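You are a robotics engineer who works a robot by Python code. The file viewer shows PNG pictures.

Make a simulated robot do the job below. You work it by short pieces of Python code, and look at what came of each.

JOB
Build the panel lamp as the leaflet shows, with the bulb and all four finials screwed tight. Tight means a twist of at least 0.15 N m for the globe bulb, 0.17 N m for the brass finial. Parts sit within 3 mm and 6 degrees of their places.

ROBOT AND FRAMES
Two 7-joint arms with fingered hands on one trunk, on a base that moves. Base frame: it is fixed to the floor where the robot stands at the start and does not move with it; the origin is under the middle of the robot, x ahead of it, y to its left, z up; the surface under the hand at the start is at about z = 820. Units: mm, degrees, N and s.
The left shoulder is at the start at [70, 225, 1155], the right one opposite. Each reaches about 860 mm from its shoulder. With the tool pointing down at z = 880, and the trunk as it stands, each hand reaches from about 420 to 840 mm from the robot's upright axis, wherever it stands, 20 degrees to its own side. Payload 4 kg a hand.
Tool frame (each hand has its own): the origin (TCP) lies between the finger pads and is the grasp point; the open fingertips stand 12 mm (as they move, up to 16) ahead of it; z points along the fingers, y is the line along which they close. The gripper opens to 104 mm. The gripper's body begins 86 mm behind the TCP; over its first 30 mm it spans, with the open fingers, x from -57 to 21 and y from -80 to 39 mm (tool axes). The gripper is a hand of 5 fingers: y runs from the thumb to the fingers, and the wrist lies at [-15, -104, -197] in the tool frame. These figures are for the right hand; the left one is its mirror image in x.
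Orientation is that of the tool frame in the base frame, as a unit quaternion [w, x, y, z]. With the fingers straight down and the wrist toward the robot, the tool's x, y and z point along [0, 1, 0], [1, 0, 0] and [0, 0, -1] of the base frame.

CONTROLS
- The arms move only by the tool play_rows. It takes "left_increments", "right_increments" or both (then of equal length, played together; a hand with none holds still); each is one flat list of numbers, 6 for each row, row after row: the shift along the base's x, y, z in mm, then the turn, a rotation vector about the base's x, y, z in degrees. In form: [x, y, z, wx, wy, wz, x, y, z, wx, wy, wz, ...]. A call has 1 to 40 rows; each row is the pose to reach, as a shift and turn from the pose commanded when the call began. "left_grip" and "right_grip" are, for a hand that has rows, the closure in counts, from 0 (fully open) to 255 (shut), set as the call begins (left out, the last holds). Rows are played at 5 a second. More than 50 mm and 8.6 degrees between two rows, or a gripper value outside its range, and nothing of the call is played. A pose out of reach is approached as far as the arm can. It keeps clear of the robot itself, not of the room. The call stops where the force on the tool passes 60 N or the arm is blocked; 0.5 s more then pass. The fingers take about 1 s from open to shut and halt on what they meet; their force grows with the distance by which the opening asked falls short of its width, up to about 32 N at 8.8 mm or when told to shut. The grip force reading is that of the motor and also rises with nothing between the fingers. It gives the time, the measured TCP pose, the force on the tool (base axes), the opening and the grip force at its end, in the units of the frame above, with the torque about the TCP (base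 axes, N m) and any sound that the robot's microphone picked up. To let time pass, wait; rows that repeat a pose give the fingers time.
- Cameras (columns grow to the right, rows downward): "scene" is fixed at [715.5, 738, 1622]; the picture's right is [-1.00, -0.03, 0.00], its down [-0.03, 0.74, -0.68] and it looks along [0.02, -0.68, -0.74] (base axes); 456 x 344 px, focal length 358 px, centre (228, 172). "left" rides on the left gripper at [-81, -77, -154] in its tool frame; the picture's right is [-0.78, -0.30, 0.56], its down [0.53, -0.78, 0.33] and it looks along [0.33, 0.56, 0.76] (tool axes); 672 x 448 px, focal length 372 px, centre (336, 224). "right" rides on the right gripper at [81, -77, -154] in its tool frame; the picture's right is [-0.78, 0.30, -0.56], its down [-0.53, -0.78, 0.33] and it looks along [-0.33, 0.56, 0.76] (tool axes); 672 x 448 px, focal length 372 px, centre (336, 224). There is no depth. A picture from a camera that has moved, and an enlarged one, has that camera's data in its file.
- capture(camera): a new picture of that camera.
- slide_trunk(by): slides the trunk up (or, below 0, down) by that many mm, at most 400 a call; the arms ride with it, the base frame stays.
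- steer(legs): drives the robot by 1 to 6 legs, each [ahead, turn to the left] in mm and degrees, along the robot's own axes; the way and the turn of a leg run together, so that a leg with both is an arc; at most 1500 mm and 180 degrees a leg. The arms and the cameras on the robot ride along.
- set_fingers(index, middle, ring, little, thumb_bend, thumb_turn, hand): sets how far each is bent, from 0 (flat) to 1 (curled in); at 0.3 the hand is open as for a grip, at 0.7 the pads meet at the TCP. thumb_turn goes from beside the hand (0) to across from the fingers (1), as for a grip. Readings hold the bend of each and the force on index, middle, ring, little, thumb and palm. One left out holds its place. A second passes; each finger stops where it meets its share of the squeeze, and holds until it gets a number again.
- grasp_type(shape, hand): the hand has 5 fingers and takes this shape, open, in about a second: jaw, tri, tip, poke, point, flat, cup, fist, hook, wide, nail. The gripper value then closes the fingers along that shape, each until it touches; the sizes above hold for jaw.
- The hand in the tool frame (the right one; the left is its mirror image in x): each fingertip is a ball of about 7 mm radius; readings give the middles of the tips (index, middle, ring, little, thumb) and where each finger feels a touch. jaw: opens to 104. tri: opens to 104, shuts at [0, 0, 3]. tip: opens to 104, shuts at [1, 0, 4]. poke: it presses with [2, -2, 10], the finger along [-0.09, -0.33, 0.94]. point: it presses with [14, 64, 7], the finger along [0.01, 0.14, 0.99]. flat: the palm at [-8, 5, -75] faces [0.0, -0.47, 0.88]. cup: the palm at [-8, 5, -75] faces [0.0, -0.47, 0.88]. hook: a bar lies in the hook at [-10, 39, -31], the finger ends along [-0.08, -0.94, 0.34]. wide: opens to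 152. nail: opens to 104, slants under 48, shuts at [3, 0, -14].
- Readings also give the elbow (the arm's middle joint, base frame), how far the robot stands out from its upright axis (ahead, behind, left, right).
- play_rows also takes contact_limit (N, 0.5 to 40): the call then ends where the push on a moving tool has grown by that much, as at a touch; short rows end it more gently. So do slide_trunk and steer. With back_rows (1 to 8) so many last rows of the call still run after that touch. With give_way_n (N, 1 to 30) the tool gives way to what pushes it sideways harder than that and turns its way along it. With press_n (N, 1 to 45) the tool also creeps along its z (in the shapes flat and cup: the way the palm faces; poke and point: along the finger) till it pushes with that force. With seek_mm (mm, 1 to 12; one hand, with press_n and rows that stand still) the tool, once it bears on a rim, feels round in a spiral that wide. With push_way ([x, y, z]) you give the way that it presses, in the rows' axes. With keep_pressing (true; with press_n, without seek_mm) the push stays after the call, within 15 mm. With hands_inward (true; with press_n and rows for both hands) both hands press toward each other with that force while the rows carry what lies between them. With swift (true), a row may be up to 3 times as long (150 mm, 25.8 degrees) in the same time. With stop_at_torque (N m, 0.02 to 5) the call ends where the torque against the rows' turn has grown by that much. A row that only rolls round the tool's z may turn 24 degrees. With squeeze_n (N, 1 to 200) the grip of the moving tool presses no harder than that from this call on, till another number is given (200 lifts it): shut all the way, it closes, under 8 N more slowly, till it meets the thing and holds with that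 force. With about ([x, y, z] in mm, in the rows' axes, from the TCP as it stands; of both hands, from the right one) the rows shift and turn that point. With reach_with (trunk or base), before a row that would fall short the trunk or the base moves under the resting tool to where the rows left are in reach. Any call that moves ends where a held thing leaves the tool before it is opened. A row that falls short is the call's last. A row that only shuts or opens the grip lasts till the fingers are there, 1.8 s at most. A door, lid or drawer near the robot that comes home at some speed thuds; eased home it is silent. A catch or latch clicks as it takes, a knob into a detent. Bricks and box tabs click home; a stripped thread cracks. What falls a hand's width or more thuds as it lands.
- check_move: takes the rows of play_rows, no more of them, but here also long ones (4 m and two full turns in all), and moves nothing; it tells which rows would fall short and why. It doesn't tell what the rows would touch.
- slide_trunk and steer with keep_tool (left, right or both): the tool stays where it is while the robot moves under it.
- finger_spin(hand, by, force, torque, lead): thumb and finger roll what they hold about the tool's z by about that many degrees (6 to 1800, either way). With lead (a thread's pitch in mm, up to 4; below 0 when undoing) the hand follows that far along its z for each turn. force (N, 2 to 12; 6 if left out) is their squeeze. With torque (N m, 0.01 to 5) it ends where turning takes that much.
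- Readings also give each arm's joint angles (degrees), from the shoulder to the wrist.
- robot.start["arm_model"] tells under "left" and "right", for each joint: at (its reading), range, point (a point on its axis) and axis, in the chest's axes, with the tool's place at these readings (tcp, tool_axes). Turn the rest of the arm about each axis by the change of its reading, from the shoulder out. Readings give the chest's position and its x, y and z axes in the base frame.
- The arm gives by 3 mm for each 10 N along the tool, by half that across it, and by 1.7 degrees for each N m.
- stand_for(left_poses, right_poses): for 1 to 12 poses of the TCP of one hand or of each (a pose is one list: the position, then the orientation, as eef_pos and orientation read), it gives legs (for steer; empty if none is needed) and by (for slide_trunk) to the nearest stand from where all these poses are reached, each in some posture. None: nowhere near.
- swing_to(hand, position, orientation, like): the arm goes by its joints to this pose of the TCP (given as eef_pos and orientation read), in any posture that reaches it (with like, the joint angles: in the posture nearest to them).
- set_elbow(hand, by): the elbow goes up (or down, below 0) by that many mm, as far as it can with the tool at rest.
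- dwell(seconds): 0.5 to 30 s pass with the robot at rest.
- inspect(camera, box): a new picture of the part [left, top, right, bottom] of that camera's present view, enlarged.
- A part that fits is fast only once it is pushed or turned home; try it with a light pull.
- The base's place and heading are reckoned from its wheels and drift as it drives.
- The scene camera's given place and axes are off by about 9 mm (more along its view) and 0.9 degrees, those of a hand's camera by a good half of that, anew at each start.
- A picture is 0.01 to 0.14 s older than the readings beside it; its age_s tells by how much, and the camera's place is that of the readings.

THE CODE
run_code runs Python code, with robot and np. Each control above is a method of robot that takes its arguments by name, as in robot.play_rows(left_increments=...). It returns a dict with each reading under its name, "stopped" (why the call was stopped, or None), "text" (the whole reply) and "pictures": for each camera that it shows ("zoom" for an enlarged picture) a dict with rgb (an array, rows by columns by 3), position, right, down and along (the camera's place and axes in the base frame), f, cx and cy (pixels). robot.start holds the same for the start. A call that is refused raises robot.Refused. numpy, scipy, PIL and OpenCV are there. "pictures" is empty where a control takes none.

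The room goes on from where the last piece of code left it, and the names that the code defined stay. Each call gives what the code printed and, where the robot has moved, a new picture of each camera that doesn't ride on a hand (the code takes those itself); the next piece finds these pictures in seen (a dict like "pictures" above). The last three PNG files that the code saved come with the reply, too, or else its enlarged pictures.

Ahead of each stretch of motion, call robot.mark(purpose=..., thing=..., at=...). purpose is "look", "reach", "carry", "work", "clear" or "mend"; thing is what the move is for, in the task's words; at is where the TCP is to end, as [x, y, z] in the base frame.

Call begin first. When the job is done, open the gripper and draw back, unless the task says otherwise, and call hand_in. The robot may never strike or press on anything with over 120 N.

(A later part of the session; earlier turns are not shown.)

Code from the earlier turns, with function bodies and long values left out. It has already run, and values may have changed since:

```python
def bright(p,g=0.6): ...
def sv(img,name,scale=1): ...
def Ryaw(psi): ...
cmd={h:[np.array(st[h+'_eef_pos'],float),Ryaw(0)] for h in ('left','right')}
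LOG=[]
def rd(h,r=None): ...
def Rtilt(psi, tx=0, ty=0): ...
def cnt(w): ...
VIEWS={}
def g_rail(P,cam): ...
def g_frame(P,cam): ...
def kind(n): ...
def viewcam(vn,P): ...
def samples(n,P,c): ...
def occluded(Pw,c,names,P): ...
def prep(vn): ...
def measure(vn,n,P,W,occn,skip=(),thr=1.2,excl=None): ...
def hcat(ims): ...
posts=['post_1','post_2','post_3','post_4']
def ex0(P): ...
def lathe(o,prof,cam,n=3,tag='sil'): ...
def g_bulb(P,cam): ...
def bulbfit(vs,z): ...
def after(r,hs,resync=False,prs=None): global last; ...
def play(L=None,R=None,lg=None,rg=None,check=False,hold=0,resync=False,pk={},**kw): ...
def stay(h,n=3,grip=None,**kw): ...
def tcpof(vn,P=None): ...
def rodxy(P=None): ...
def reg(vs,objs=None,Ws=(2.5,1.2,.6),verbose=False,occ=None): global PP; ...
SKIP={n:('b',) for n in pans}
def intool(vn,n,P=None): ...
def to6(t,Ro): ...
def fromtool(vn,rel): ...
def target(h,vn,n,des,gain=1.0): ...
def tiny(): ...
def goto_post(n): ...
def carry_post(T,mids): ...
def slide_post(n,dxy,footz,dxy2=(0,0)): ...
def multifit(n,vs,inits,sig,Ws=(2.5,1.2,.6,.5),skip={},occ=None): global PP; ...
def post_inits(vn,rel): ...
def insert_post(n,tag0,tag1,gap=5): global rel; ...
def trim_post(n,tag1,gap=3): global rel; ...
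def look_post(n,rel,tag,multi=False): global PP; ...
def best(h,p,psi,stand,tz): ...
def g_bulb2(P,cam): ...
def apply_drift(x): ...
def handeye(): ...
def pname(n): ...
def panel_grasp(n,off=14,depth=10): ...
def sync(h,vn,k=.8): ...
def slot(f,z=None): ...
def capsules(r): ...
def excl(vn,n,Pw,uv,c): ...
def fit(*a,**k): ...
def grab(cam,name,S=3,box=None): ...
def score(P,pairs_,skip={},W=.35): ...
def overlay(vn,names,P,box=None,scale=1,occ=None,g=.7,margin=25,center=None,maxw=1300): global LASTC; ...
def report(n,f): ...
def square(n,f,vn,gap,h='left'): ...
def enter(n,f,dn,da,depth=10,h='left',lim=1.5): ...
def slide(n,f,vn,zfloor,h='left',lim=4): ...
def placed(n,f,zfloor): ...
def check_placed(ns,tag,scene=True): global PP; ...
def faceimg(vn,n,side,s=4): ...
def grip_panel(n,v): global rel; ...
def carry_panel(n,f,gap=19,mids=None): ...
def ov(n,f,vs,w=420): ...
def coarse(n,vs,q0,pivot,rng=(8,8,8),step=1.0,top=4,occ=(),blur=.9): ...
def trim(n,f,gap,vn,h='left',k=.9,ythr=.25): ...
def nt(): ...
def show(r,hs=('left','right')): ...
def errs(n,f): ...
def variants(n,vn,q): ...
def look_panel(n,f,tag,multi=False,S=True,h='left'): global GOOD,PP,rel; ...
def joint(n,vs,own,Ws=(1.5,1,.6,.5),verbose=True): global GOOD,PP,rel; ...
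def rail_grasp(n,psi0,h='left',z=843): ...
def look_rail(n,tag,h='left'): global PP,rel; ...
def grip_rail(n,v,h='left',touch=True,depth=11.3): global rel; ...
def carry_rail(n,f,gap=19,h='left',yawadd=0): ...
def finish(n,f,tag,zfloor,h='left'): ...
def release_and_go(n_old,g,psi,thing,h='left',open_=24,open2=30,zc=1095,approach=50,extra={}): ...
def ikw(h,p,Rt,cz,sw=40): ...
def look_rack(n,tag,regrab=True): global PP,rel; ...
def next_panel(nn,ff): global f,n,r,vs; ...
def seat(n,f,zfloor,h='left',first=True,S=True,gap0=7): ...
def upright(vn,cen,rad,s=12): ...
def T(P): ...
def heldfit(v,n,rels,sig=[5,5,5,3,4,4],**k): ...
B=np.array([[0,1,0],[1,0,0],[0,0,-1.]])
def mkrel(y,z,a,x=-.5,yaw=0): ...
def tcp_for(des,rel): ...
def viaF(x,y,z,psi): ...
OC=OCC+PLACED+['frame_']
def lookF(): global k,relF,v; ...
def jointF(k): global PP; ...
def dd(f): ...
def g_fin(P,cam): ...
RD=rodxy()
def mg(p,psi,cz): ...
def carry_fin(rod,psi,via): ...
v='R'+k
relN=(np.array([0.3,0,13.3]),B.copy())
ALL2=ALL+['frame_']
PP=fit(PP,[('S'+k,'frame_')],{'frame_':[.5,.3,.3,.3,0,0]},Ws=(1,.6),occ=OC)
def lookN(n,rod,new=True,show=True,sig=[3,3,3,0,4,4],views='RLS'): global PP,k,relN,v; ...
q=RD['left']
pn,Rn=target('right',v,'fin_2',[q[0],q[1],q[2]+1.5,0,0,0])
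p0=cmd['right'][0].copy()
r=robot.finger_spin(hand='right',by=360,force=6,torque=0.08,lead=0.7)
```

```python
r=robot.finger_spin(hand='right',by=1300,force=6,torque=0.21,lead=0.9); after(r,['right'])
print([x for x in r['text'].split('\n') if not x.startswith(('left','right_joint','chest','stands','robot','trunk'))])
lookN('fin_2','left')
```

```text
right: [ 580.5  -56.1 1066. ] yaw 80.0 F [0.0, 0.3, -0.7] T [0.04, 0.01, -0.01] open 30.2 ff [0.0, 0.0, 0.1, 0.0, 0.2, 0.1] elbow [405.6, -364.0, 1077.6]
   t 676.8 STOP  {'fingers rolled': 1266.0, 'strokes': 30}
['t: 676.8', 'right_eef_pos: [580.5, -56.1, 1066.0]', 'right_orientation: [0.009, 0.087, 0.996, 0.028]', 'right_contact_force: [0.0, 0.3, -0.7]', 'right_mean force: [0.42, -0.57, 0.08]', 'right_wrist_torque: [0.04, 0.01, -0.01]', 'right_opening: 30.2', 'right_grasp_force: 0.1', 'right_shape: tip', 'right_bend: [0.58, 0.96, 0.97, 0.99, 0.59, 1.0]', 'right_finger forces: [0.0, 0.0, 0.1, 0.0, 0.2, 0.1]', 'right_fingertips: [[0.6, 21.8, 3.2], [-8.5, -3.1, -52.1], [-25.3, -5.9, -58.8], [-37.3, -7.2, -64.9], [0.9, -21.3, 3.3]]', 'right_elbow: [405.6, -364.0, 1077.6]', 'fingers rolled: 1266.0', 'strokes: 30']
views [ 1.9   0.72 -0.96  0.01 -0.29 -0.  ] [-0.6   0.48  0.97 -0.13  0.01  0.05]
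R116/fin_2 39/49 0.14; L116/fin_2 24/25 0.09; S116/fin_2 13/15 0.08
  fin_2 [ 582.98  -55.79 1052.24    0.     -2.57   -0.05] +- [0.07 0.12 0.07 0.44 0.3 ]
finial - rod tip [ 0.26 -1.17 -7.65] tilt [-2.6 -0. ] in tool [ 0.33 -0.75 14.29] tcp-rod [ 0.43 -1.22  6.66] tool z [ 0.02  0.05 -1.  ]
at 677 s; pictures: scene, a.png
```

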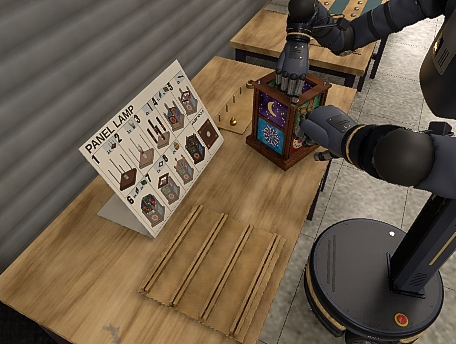

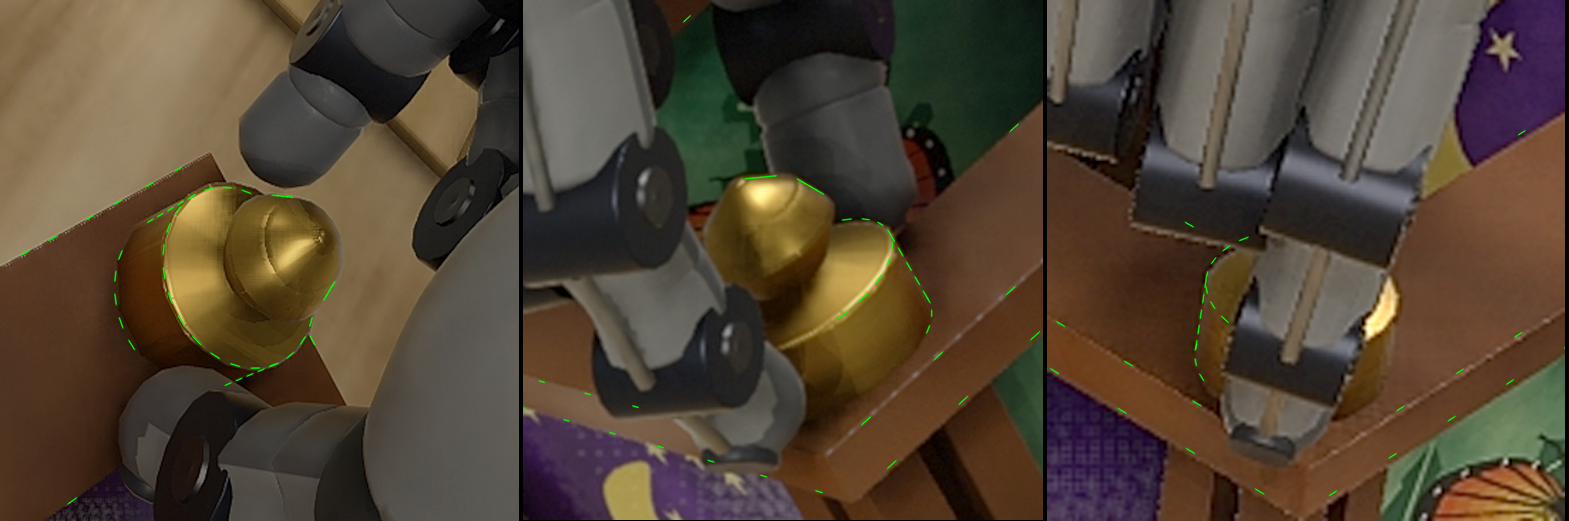

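```python
p,Rm=tcpof(v); q=RD['left']
want=np.array([q[0],q[1]-.2,1052.35+13.5])
d=want-p; print(d, cmd['right'][0], rd('right')[0])
# the lead moved the robot's own commanded pose; shifts are relative, so only d matters
cmd['right'][0]=p.copy()
r=play(R=[(want,Ryaw(80),1.5)],pk=dict(w=1.6,ease=.6))
r=stay('right',2,grip=255,squeeze_n=20)
print(r['right_fingertips'],r.get('right_touch'),r['right_mean force'])
tiny()
```

```text
[-0.43  1.02 -0.7 ] [ 582.26  -54.73 1068.01] [ 580.5  -56.1 1066. ]
right: [ 581.6  -53.9 1064.7] yaw 80.0 F [-0.2, 0.3, -0.3] T [-0.01, -0.01, -0.01] open 30.5 ff [0.0, 0.0, 0.0, 0.1, 0.0, 0.0] elbow [416.3, -352.9, 1085.7]
right: [ 582.6  -54.2 1064. ] yaw 79.9 F [1.4, 0.8, 0.0] T [0.1, -0.03, -0.06] open 13.6 ff [20.2, 0.0, 0.0, 0.0, 18.8, 0.0] elbow [415.2, -353.0, 1086.4]
[[1.0, 10.6, 3.3], [-8.2, -3.6, -55.2], [-24.5, -7.1, -63.3], [-36.3, -6.8, -68.4], [-0.1, -13.8, 2.1]] [[1.1, 10.1, 3.6], None, None, None, [-0.3, -12.8, 2.0]] [0.61, 0.0, 0.43]
at 680 s; pictures: scene, a.png
```

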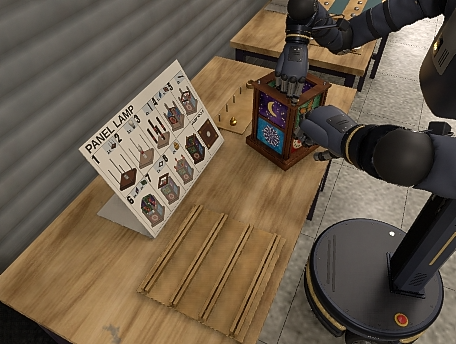

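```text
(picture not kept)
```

```python
def tq(n=6):
    T=[];F=[]
    for i in range(n):
        x=robot.dwell(seconds=.5); T.append(x['right_wrist_torque']);F.append(x['right_mean force'])
    print('torque',np.mean(T,0).round(3),'+-',(np.std(T,0)/np.sqrt(max(n-1,1))).round(3),'force',np.mean(F,0).round(2)); return x
grab('right','Ta',S=8,box=[290,250,380,330])
r=play(R=[(cmd['right'][0],80-42)],pk=dict(w=1.5,ease=.5),stop_at_torque=0.21)
print(r['stopped'],r['right_fingertips'],r.get('right_touch'))
print([x for x in r['text'].split('\n') if not x.startswith(('left','right_joint','chest','stands','robot','trunk'))])
grab('right','Tb',S=8,box=[290,250,380,330])
sv(hcat([bright(VIEWS['Ta'],.7),bright(VIEWS['Tb'],.7)]),'a.png')
```

```text
right: [ 584.1  -55.2 1064. ] yaw 46.5 F [1.8, -0.8, 0.7] T [-0.04, -0.08, 0.15] open 9.7 ff [23.8, 0.0, 0.0, 0.0, 26.3, 0.1] elbow [396.9, -349.6, 1066.3]
   t 686.7 STOP stopped in row 24 (right hand): the torque grew by the amount asked; the commanded pose is 
stopped in row 24 (right hand): the torque grew by the amount asked; the commanded pose is now the measured one [[4.1, 8.5, 3.5], [-8.1, -2.0, -58.7], [-25.2, -4.5, -66.0], [-36.8, -6.5, -71.7], [-4.5, -14.0, 2.5]] [[4.1, 9.0, 4.7], None, None, None, [-3.1, -13.5, 5.1]]
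['t: 686.7', 'right_eef_pos: [584.1, -55.2, 1064.0]', 'right_orientation: [0.002, 0.371, 0.929, 0.001]', 'right_contact_force: [1.8, -0.8, 0.7]', 'right_wrist_torque: [-0.04, -0.08, 0.15]', 'right_opening: 9.7', 'right_grasp_force: 20.1', 'right_shape: tip', 'right_bend: [0.69, 1.0, 1.0, 1.0, 0.65, 1.0]', 'right_finger forces: [23.8, 0.0, 0.0, 0.0, 26.3, 0.1]', 'right_fingertips: [[4.1, 8.5, 3.5], [-8.1, -2.0, -58.7], [-25.2, -4.5, -66.0], [-36.8, -6.5, -71.7], [-4.5, -14.0, 2.5]]', 'right_touch: [[4.1, 9.0, 4.7], -, -, -, [-3.1, -13.5, 5.1]]', 'right_elbow: [396.9, -349.6, 1066.3]', "right joints allow a turn about the tool's z of: [50.0, -200.0]", 'stopped in row 24 (right hand): the torque grew by the amount asked; the commanded pose is now the measured one']
at 687 s; pictures: scene, a.png
```

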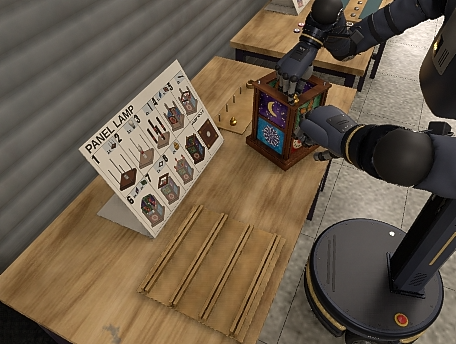

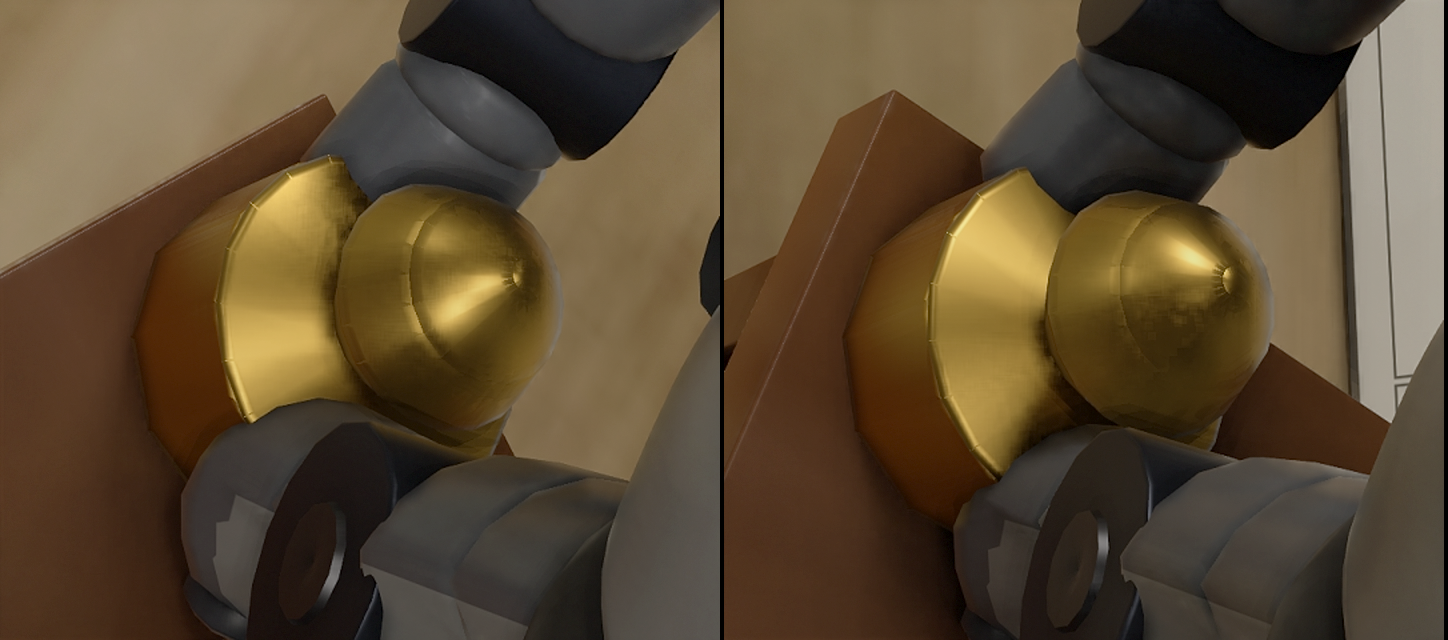

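```python
x=tq(5); print([l for l in x['text'].split('\n') if 'torque' in l])
print([ (l['t'],l['right_wrist_torque'][2]) for l in LOG[-22:]])
tiny()
```

```text
torque [ 0.02 -0.11  0.25] +- [0.01 0.02 0.02] force [ 2.07 -1.26  0.94]
['left_wrist_torque: [0.0, 0.01, 0.01]', 'right_wrist_torque: [0.05, -0.14, 0.21]']
[(549.7, -0.02), (552.3, -0.02), (554.6, -0.04), (559.9, 0.01), (561.4, 0.0), (563.1, 0.0), (565.1, 0.02), (567.8, 0.03), (569.5, 0.0), (573.1, 0.04), (574.0, 0.01), (585.5, 0.0), (586.0, -0.01), (587.9, 0.01), (592.7, 0.02), (594.0, -0.01), (596.2, 0.02), (614.7, 0.01), (676.8, -0.01), (678.3, -0.01), (680.0, -0.06), (686.7, 0.15)]
at 689 s; pictures: scene, a.png
```

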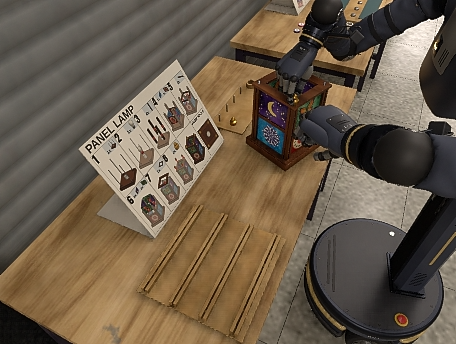

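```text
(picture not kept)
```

```python
TQ={'left':0.23}; DONEF=['fin_2']
PP['fin_2']=np.array([*RD['left'][:2],1052.35,0,0,0])
robot.mark(purpose='clear',thing='brass finial',at=[582.7,-54.6,1105])
r=stay('right',2,grip=cnt(33),squeeze_n=8)
p0=rd('right')[0]; cmd['right'][0]=np.array([*RD['left'][:2],1065.6]); p0=cmd['right'][0].copy()
f1=PP['fin_1'][:3].copy()
WP=[(p0+[0,0,40],None,16),([690,-215,1110],64,42),([f1[0]-4,f1[1]-6,1060],71,40),([f1[0],f1[1],940],71,38),([f1[0],f1[1],880],71,20)]
if play(R=WP,check=True):
    robot.mark(purpose='reach',thing='brass finial',at=[round(f1[0],1),round(f1[1],1),840.5])
    r=play(R=WP,hold=2)
    k=nt(); v='R'+k; grab('right',v); grab('scene','S'+k,S=6,box=[200,30,344,180])
    reg([v],['fin_1'],occ=['fin_1'],Ws=(4,2.5,1.2,.6)); print(PP['v_'+v], intool(v,'fin_1')[0],r['right_fingertips'],r['right_joint angles'])
    sv(overlay(v,['fin_1'],PP,box=[0,0,2016,1344],scale=.65),'a.png')
    sv(overlay('S'+k,['frame_','fin_2'],PP,box=[0,0,864,900],occ=OC+DONEF),'b.png')
```

```text
right: [ 582.8  -52.5 1066.3] yaw 46.3 F [-0.8, 0.5, 2.8] T [-0.06, 0.06, 0.01] open 34.1 ff [0.0, 0.1, 0.0, 0.0, 2.5, 0.0] elbow [397.5, -350.3, 1066.8]
18 rows: ['every row is in reach']
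right: [ 749.  -239.9  878.1] yaw 70.9 F [0.1, -0.8, -0.1] T [0.0, 0.03, -0.03] open 33.4 ff [0.0, 0.1, 0.0, 0.0, 0.0, 0.1] elbow [418.3, -362.2, 1094.4]
[-0.75  0.83 -0.14 -0.11 -0.11  0.02] [-0.56 -0.79 51.11] [[-1.0, 24.2, 3.3], [-10.0, -3.7, -47.6], [-24.9, -7.2, -56.5], [-36.2, -8.2, -62.4], [-0.6, -23.9, 3.0]] [49.4, 14.9, -35.8, 50.2, 70.1, -75.0, -70.1]
at 695 s; pictures: scene, a.png, b.png
```

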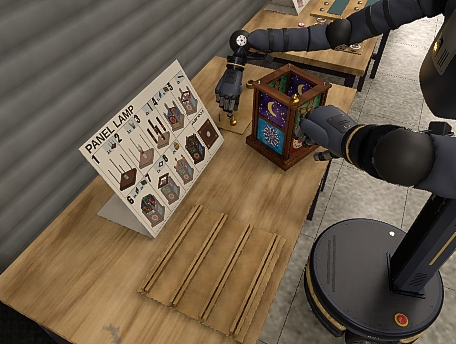

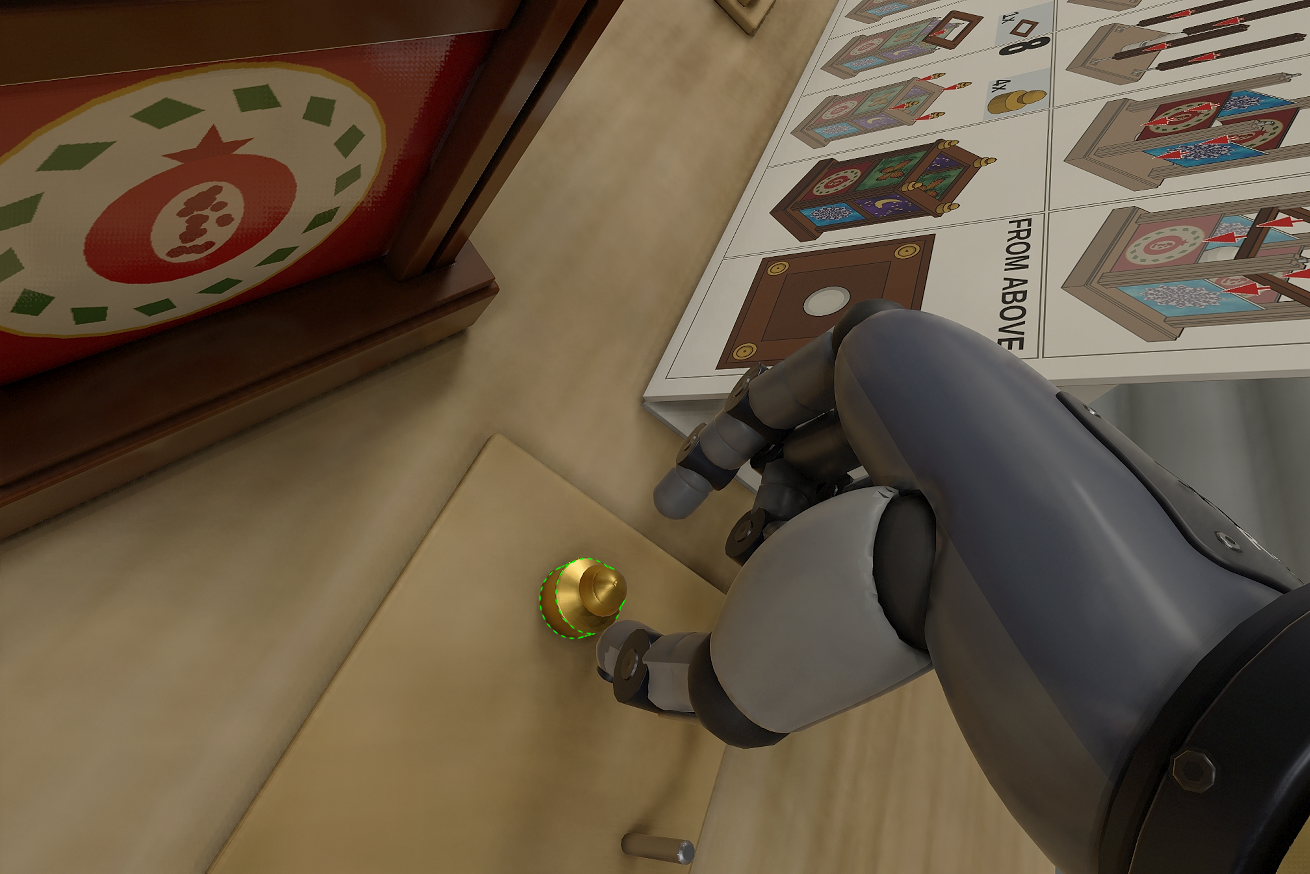

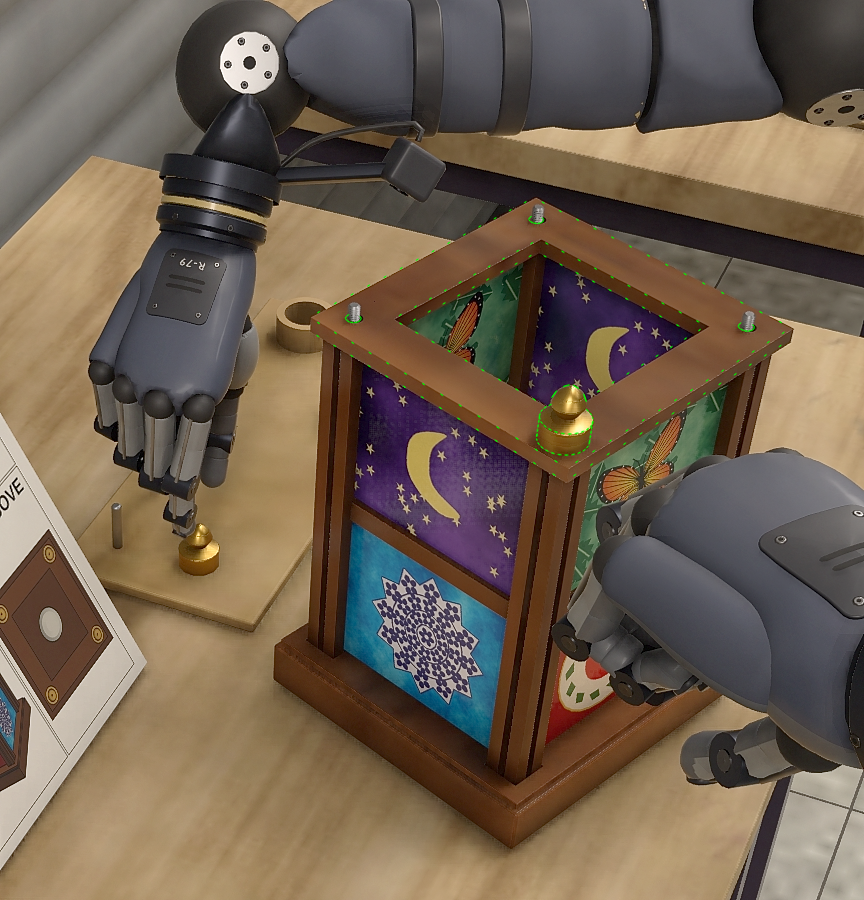

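```python
def descend_fin(n,zt=13.3):
    global v,k
    p,Rm=tcpof(v); t=PP[n][:3]
    want=t-Rm@[0.2,-0.4,zt]; want[2]=t[2]+zt
    tg=cmd['right'][0]+(want-p)
    r=play(R=[(tg+[0,0,14],None,9),(tg,None,5)],hold=2,contact_limit=3)
    k=nt(); v='R'+k; grab('right',v); reg([v],[n],occ=[n],Ws=(3,2,1.2,.6)); rl=intool(v,n)[0]; print('in tool',rl.round(2),r['stopped'],r.get('right_touch'))
    sv(overlay(v,[n],PP,center=(PP[n][:3]+[0,0,10],40),maxw=600),'a.png'); return rl
rl=descend_fin('fin_1')
```

```text
right: [ 750.3 -239.4  842.2] yaw 70.9 F [0.0, -0.2, 0.0] T [0.0, -0.01, 0.0] open 33.4 ff [0.0, 0.0, 0.0, 0.1, 0.0, 0.0] elbow [423.6, -347.8, 1090.7]
in tool [ 1.46 -1.8  12.91] None None
at 698 s; pictures: scene, a.png
```

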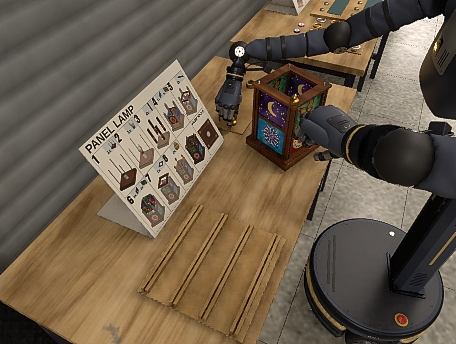

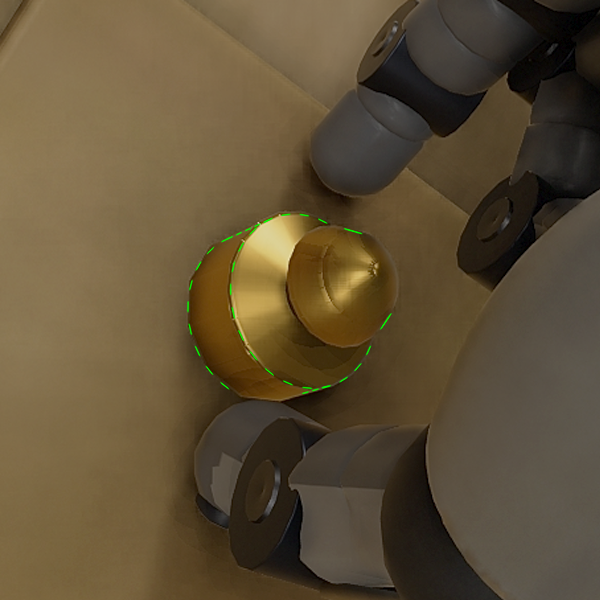

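```python
def close_fin(rl,zt=13.2):
    d=cmd['right'][1]@(rl-np.array([0.2,-0.4,zt]))
    if np.linalg.norm(d)>0.9: play(R=[(cmd['right'][0]+d,None,2)],pk=dict(ease=.3))
    r=stay('right',3,grip=255,squeeze_n=8)
    print(r['right_fingertips'][0],r['right_fingertips'][4],r.get('right_touch'),r['right_mean force'])
    T=r.get('right_touch'); return T and T[0] and T[4] and abs(T[0][2]-r['right_fingertips'][0][2])<2.2 and abs(T[4][2]-r['right_fingertips'][4][2])<2.2
ok=close_fin(rl); print(ok)
q=RD['near']; Rn=Rtilt(92,-1.5)
for a in (92,60): print(a,ikw('right',[q[0],q[1],1100],Ryaw(a),1290),ikw('right',[q[0],q[1],1066],Ryaw(a),1290))
p0=cmd['right'][0].copy()
WP=[(p0+[0,0,16],None,7),(p0+[0,0,70],None,25),([738,-248,1060],76,38),([690,-240,1104],80,38),([q[0]+20,q[1]-10,1100],Rn,36),([q[0],q[1],1092],Rn,20),([q[0],q[1],1078],Rn,7)]
play(R=WP,check=True); tiny()
```

```text
right: [ 749.5 -241.3  841.8] yaw 70.9 F [0.1, 0.4, 0.9] T [-0.01, 0.01, -0.03] open 33.4 ff [0.1, 0.1, 0.0, 0.1, 0.1, 0.0] elbow [421.8, -350.5, 1089.0]
right: [ 749.3 -241.   841.1] yaw 70.9 F [0.1, 0.0, 0.1] T [-0.02, -0.03, 0.0] open 18.8 ff [7.9, 0.1, 0.0, 0.1, 7.8, 0.0] elbow [420.6, -351.0, 1090.9]
[0.8, 17.1, 4.5] [-0.3, -16.2, 3.2] [[1.4, 11.5, 2.6], None, None, None, [-0.9, -11.3, 1.8]] [0.08, 0.17, 0.28]
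True
92 (array([  43.,   27.,  -31.,  125.,   87., -103.,  -25.]), 12, array([ 367., -425., 1084.])) (array([  37.,   28.,  -32.,  125.,   82., -101.,  -30.]), 14, array([ 345., -425., 1066.]))
60 (array([  39.,   29.,  -30.,  137.,   69., -101.,    4.]), 7, array([ 347., -431., 1072.])) (array([ 32.,  30., -31., 137.,  63., -97.,  -0.]), 7, array([ 319., -432., 1054.]))
21 rows: ['every row is in reach']
at 700 s; pictures: scene, a.png
```

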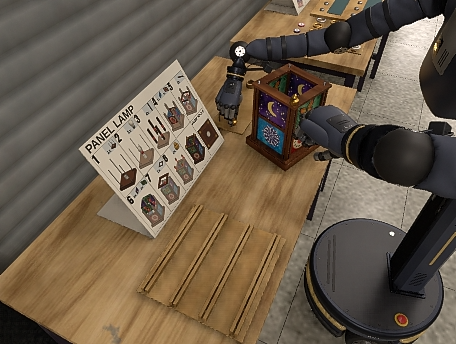

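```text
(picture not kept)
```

```python
def carry_fin(rod,Rn,via,n):
    global relN
    p0=cmd['right'][0].copy(); q=RD[rod]
    robot.mark(purpose='carry',thing='brass finial',at=[round(q[0],1),round(q[1],1),1069.0])
    WP=[(p0+[0,0,16],None,7),(p0+[0,0,70],None,25)]+via+[([q[0],q[1],1092],Rn,20),([q[0],q[1],1078],Rn,7)]
    if not play(R=WP,check=True): return
    r=play(R=WP,hold=2); print(r['stopped'],r.get('right_touch'),r['right_joint angles'],r["right joints allow a turn about the tool's z of"])
    relN=(np.array([0.3,-.6,12.8]),B.copy()); lookN(n,rod); return r
Rn=Rtilt(97,-2)
r=carry_fin('near',Rn,[([738,-248,1060],76,38),([690,-240,1104],80,38),([q[0]+20,q[1]-10,1100],Rn,36)],'fin_1')
```

```text
21 rows: ['every row is in reach']
right: [ 491.  -144.9 1076.2] yaw 97.1 F [0.1, 0.9, -0.6] T [0.0, -0.03, 0.04] open 16.6 ff [8.0, 0.1, 0.0, 0.0, 7.9, 0.0] elbow [353.6, -441.5, 1087.4]
None [[1.1, 13.4, 2.6], None, None, None, [0.3, -9.9, 1.5]] [41.6, 31.4, -35.3, 123.4, 89.2, -97.0, -33.9] [60.0, -170.0]
views [ 1.2   1.8  -0.67  0.16 -0.21  0.03] [-1.49  0.68  1.43 -0.1   0.1   0.03]
R119/fin_1 31/42 0.05; L119/fin_1 19/22 0.22; S119/fin_1 17/19 0.10
  fin_1 [ 491.65 -142.88 1063.83    0.      2.31    0.49] +- [0.06 0.14 0.07 0.53 0.28]
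finial - rod tip [1.81 2.88 3.87] tilt [2.3 0.5] in tool [ 0.13  1.82 12.89] tcp-rod [ 2.2   0.63 16.69] tool z [-0.    0.04 -1.  ]
at 705 s; pictures: scene, a.png
```

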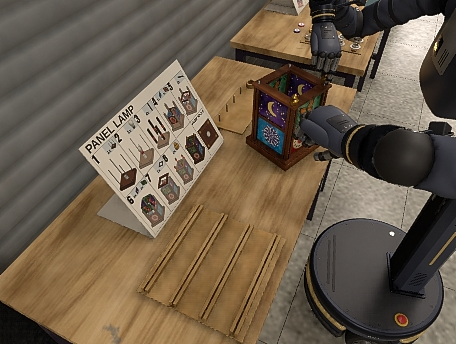

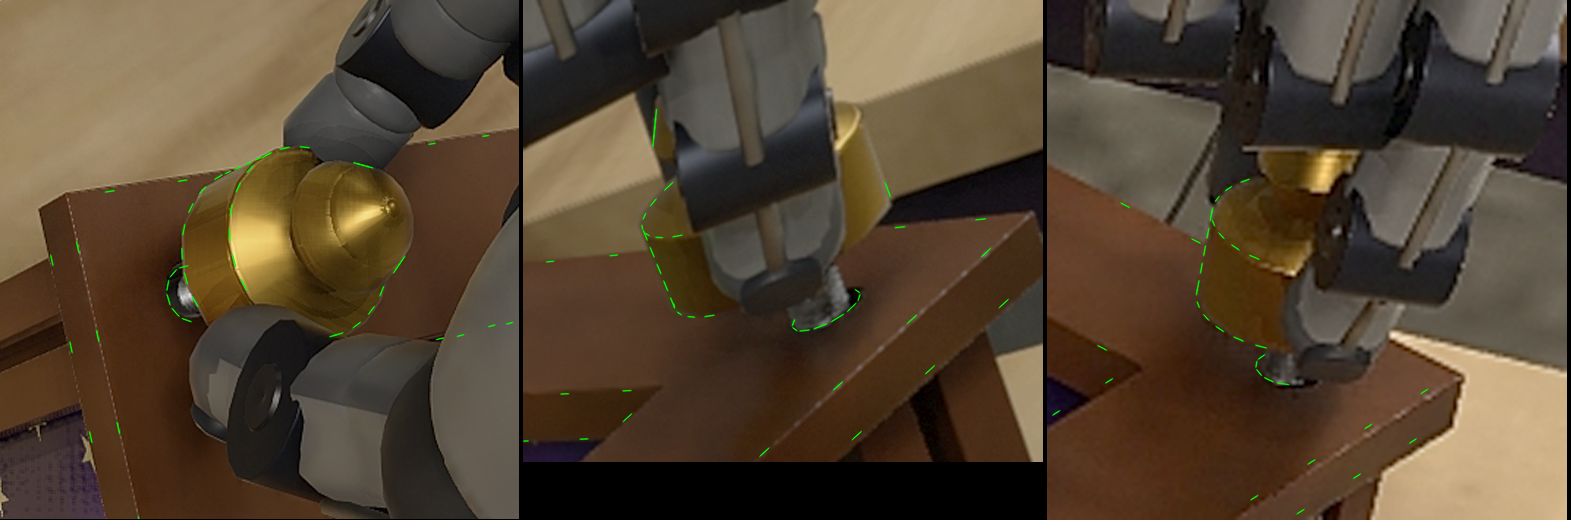

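```python
oc=OC+DONEF+['fin_1']
def relamp(k):
    global PP
    vs='S'+k
    Pq=dict(PP); Pq['v_'+vs]=np.zeros(6)
    print('lamp',PP['lamp_'].round(2))
    Pq=fit(dict(PP),[(vs,'lamp_')],{'lamp_':[1,1,0,1,0,0]},Ws=(1.5,.8,.5),occ=oc,skip=SKIP)
    for n in posts:
        Pq=fit(Pq,[(vs,n)],{n:[1,.3,0,0,0,0]},Ws=(1.5,.8,.5),occ=oc,skip=SKIP,verbose=False); print(n,(Pq[n]-PP[n])[:2].round(2),end='; ')
    print('frame was',PP['frame_'].round(2))
    PP=fit(PP,[(vs,'frame_')],{'frame_':[1,1,0,1,0,0]},Ws=(1.5,.8,.5),occ=oc)
relamp(k)
lookN('fin_1','near',new=False)
sv(overlay('S'+k,ALL2,PP,occ=oc),'b.png')
```

```text
lamp [ 581.65 -146.59  850.93   44.45    0.01    0.06]
S119/lamp_ 19/26 0.02
  lamp_ [ 581.62 -146.38  850.93   44.47    0.01    0.06] +- [0.13 0.13 0.09]
post_1 [ 0.05 -0.01]; post_2 [-0.53 -0.  ]; post_3 [-0.68  0.01]; post_4 [ 0.14 -0.  ]; frame was [ 581.8  -147.16 1044.94   44.64   -0.      0.05]
S119/frame_ 140/155 0.17
  frame_ [ 580.81 -146.57 1044.94   44.45   -0.      0.05] +- [0.08 0.09 0.08]
views [ 0.7   0.19 -0.23 -0.08 -0.15 -0.03] [-1.12  0.89  1.52 -0.06  0.07  0.07]
R119/fin_1 33/41 0.06; L119/fin_1 18/23 0.18; S119/fin_1 17/19 0.16
  fin_1 [ 491.62 -143.08 1063.6     0.     -0.45   -1.07] +- [0.06 0.14 0.07 0.53 0.26]
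finial - rod tip [1.78 2.68 3.64] tilt [-0.5 -1.1] in tool [-0.28  0.97 13.01] tcp-rod [ 1.61  1.26 16.61] tool z [ 0.    0.03 -1.  ]
at 705 s; pictures: a.png, b.png
```

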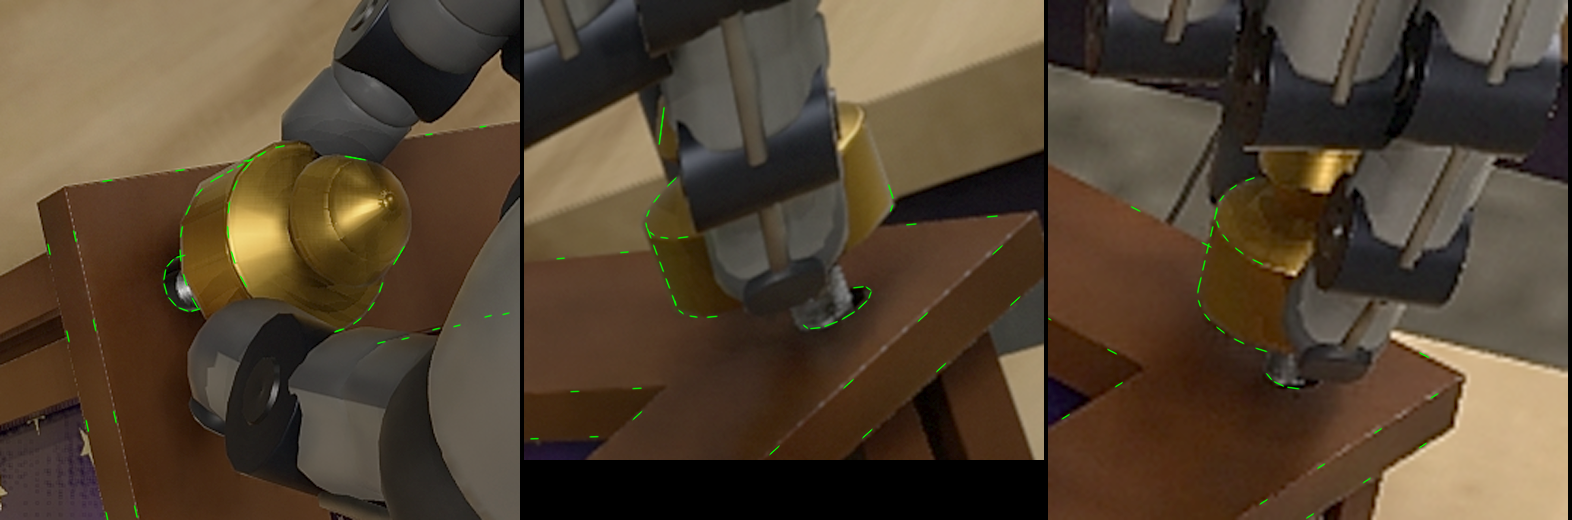

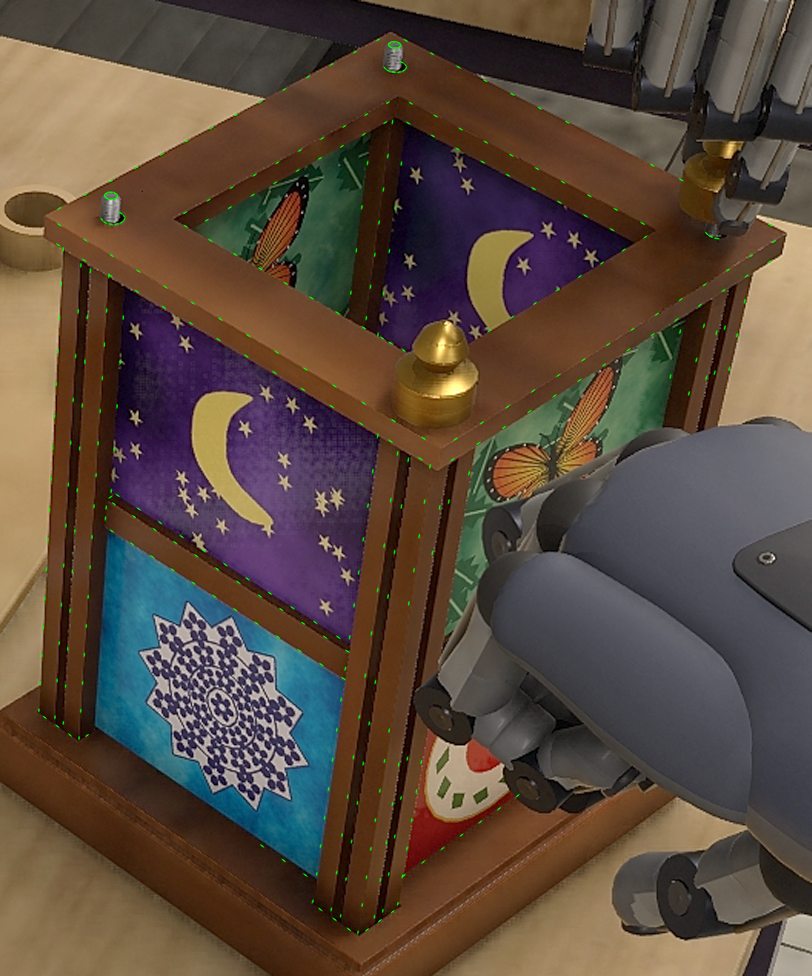

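```python
def centre_fin(n,rod,dz=1.8,tilt=False):
    q=RD[rod]
    if tilt: pn,Rn=target('right',v,n,[q[0],q[1],q[2]+dz,0,0,0])
    else: pn,Rn=cmd['right'][0]+(q+[0,0,dz]-PP[n][:3]),None
    r=play(R=[(pn,Rn,1.5)],pk=dict(w=1.2,ease=1),hold=2); lookN(n,rod)
centre_fin('fin_1','near')
```

```text
right: [ 487.4 -146.9 1075.1] yaw 97.1 F [-1.3, -0.2, -0.1] T [0.01, 0.01, 0.02] open 16.6 ff [8.1, 0.0, 0.0, 0.0, 7.9, 0.1] elbow [350.4, -444.4, 1087.1]
views [-0.4   0.07  0.15 -0.04 -0.04 -0.14] [-1.08  0.95  1.54 -0.06  0.07  0.07]
R120/fin_1 29/39 0.05; L120/fin_1 17/22 0.34; S120/fin_1 19/20 0.27
  fin_1 [ 489.48 -145.26 1061.82    0.      0.64    0.25] +- [0.08 0.17 0.08 0.58 0.33]
finial - rod tip [-0.36  0.5   1.86] tilt [0.6 0.3] in tool [-0.01  1.49 13.18] tcp-rod [-0.17 -1.43 14.98] tool z [-0.    0.03 -1.  ]
at 706 s; pictures: scene, a.png
```

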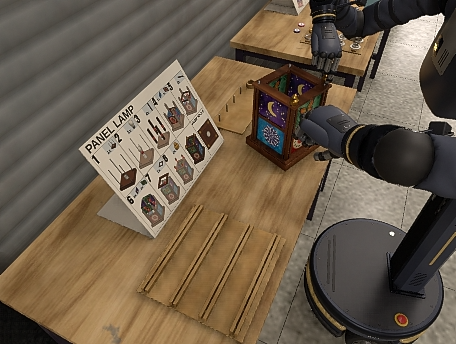

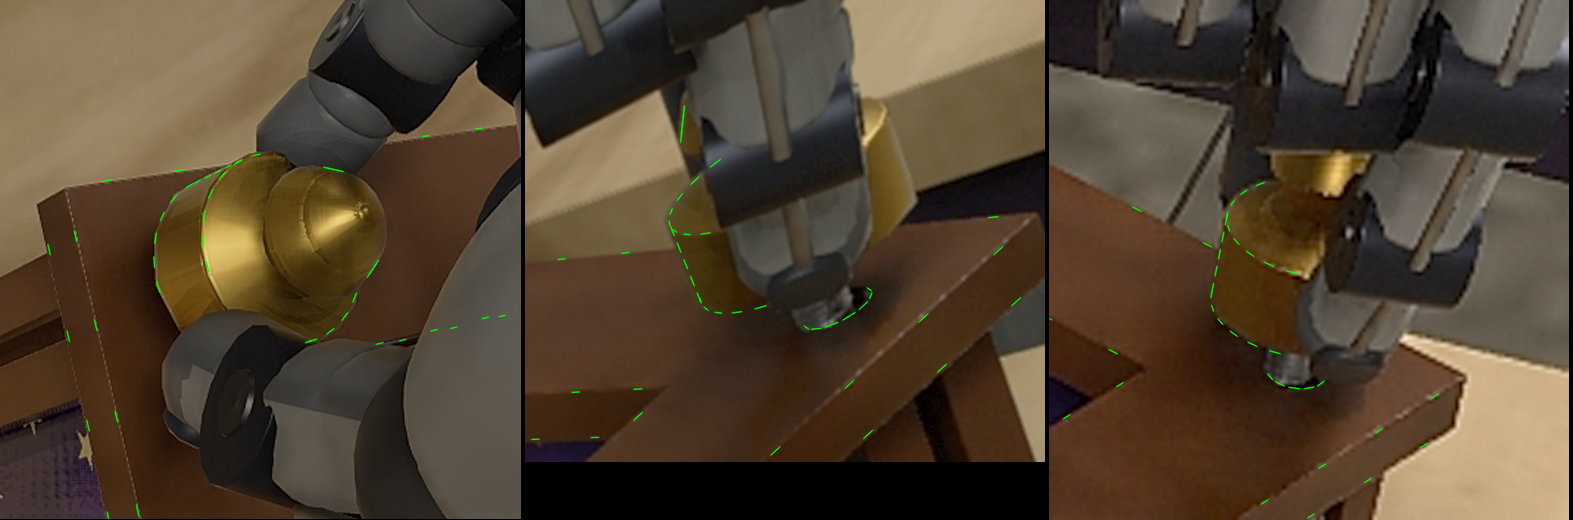

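```python
def seat_fin(n,rod):
    p0=cmd['right'][0].copy(); d=RD[rod]-PP[n][:3]
    r=play(R=[(p0+[d[0],d[1],-1.0],None,1.0),(p0+[d[0],d[1],d[2]-6.3],None,1.2)],pk=dict(ease=.5),contact_limit=2)
    print(cmd['right'][0]-p0)
    lookN(n,rod); print(r.get('right_touch'),r['right_fingertips'][0],r['right_fingertips'][4])
seat_fin('fin_1','near')
```

```text
right: [ 488.7 -147.9 1068.7] yaw 97.1 F [-0.2, 0.5, 2.1] T [0.0, 0.0, 0.0] open 16.0 ff [8.0, 0.1, 0.0, 0.1, 8.0, 0.0] elbow [344.1, -446.6, 1086.5]
   t 708.3 STOP stopped in row 8 (right hand): the force on the tool changed by as much as was asked; the  
[ 0.36 -0.5  -7.46]
views [ 0.58  0.6  -0.34 -0.06 -0.07 -0.06] [-1.13  0.9   1.53 -0.05  0.08  0.07]
R121/fin_1 33/41 0.08; L121/fin_1 16/20 0.07; S121/fin_1 17/19 0.15
  fin_1 [ 489.95 -146.14 1055.83    0.     -1.94   -0.24] +- [0.07 0.16 0.06 0.59 0.28]
finial - rod tip [ 0.11 -0.39 -4.13] tilt [-1.9 -0.2] in tool [-0.06  0.73 12.38] tcp-rod [ 0.13 -1.51  8.21] tool z [ 0.    0.03 -1.  ]
[[0.4, 12.7, 3.2], None, None, None, [-0.2, -9.2, 2.2]] [-0.2, 17.3, 4.2] [-0.3, -16.2, 3.2]
at 708 s; pictures: scene, a.png
```

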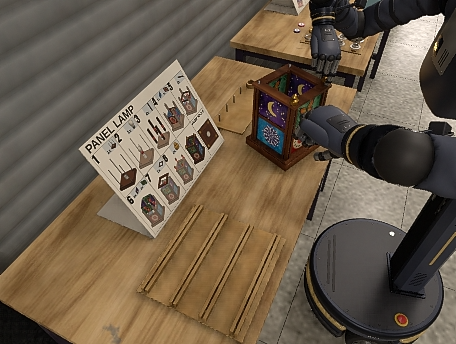

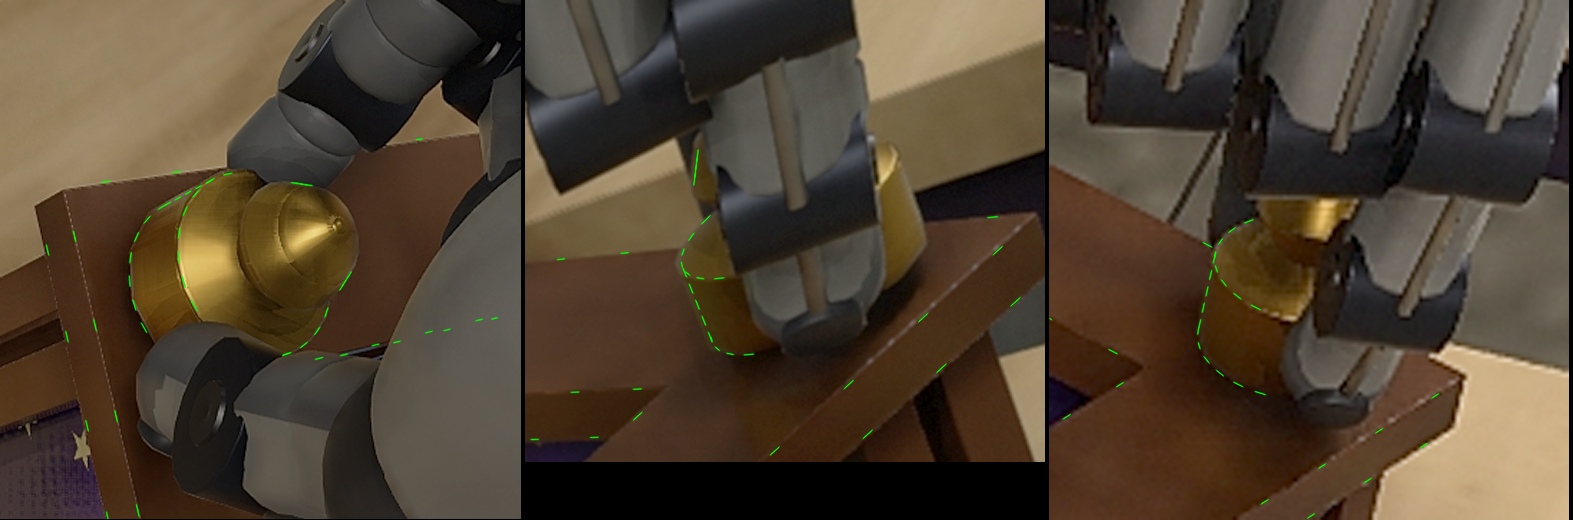

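```python
def spin(rod,by,lead,force=7,torque=0.21):
    q=RD[rod]; robot.mark(purpose='work',thing='brass finial',at=[round(q[0],1),round(q[1],1),1066.0])
    r=robot.finger_spin(hand='right',by=by,force=force,torque=torque,lead=lead); after(r,['right'])
    print([x for x in r['text'].split('\n') if not x.startswith(('left','right','chest','stands','robot','trunk'))], r['right_fingertips'][0],r['right_fingertips'][4]); return r
r=spin('near',1300,0.6)
lookN('fin_1','near')
```

```text
right: [ 487.5 -147.5 1066.7] yaw 97.1 F [1.1, -0.1, -0.1] T [0.0, -0.01, -0.01] open 29.5 ff [0.1, 0.0, 0.0, 0.1, 0.0, 0.1] elbow [340.6, -444.3, 1081.7]
   t 767.6 STOP  {'fingers rolled': 1287.0, 'strokes': 30}
['t: 767.6', 'fingers rolled: 1287.0', 'strokes: 30'] [0.4, 22.0, 3.0] [-0.4, -19.9, 2.6]
views [ 0.66 -0.92  0.1  -0.11 -0.09 -0.02] [-0.88  1.18  1.29 -0.03  0.05  0.08]
R122/fin_1 35/44 0.11; L122/fin_1 17/18 0.17; S122/fin_1 13/16 0.12
  fin_1 [ 490.03 -145.75 1052.04    0.     -2.49   -0.27] +- [0.1  0.15 0.09 0.54 0.44]
finial - rod tip [ 0.19  0.   -7.92] tilt [-2.5 -0.3] in tool [-1.22  1.09 15.06] tcp-rod [-0.9  -1.74  7.09] tool z [ 0.    0.03 -1.  ]
at 768 s; pictures: scene, a.png
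```

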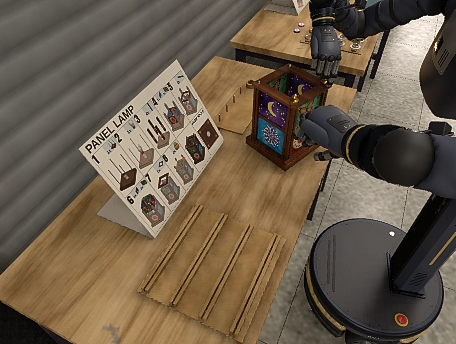

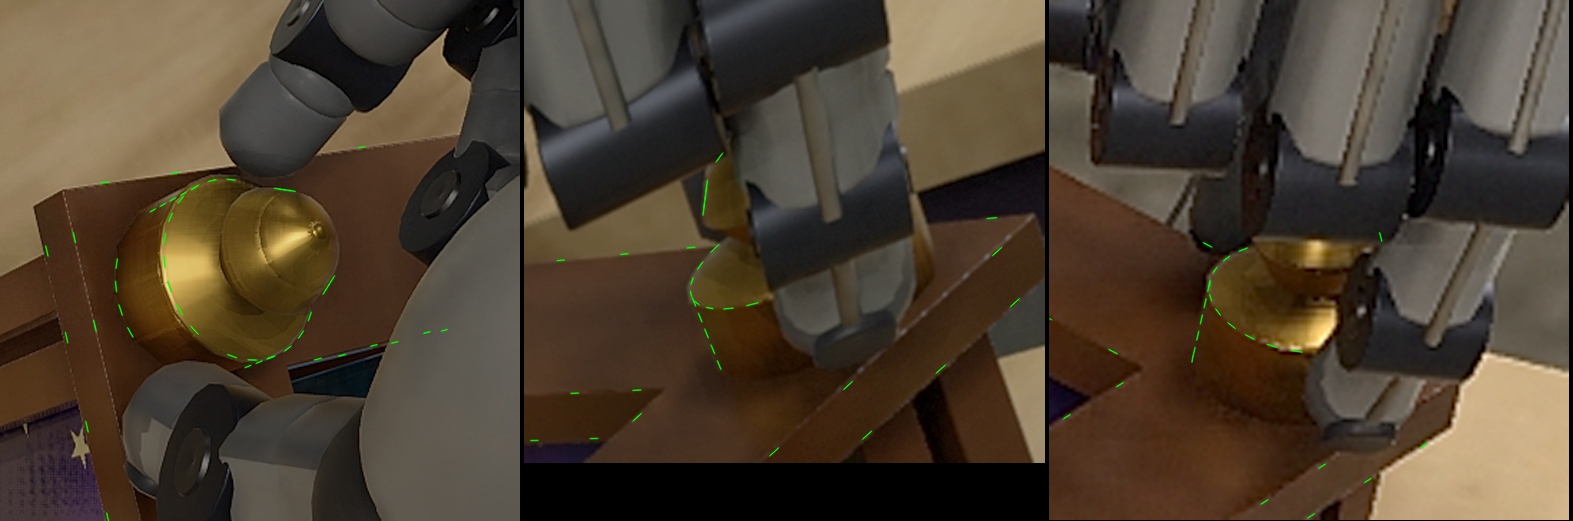

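```python
def grip_tight(rod,psi,zt=13.7):
    p,Rm=tcpof(v); q=RD[rod]
    want=np.array([q[0],q[1],1052.35+zt]); print('shift',(want-p).round(2))
    cmd['right'][0]=p.copy()
    r=play(R=[(want,Ryaw(psi),1.5)],pk=dict(w=1.6,ease=.6))
    r=stay('right',2,grip=255,squeeze_n=20)
    print(r['right_fingertips'][0],r['right_fingertips'][4],r.get('right_touch'),r['right_mean force']); return r
def twist(psi1,T=0.21):
    r=play(R=[(cmd['right'][0],psi1)],pk=dict(w=1.5,ease=.5),stop_at_torque=T)
    print(r['stopped'],r['right_fingertips'][0],r['right_fingertips'][4],r.get('right_touch'),[x for x in r['text'].split('\n') if 'sound' in x or 'crack' in x]); return r
r=grip_tight('near',97)
ok=play(R=[(cmd['right'][0],97-45)],pk=dict(w=1.5,ease=.5),check=True)
tiny()
```

```text
shift [ 0.9   1.74 -1.  ]
right: [ 488.6 -147.1 1065.2] yaw 97.0 F [0.5, 0.0, -1.1] T [0.01, -0.01, -0.03] open 29.1 ff [0.0, 0.0, 0.0, 0.0, 0.0, 0.0] elbow [350.0, -443.7, 1084.5]
right: [ 488.7 -146.4 1064.8] yaw 97.0 F [-3.7, -2.1, 0.6] T [0.01, -0.05, 0.01] open 19.5 ff [15.0, 0.0, 0.1, 0.1, 15.0, 0.0] elbow [348.4, -441.5, 1088.2]
[4.3, 10.9, 3.0] [1.0, -14.1, 2.2] [[4.4, 11.0, 2.0], None, None, None, [0.0, -11.5, 1.0]] [-0.23, -0.04, 0.01]
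31 rows: ['every row is in reach']
at 770 s; pictures: scene, a.png
```

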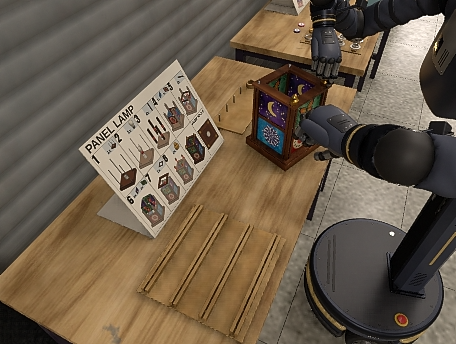

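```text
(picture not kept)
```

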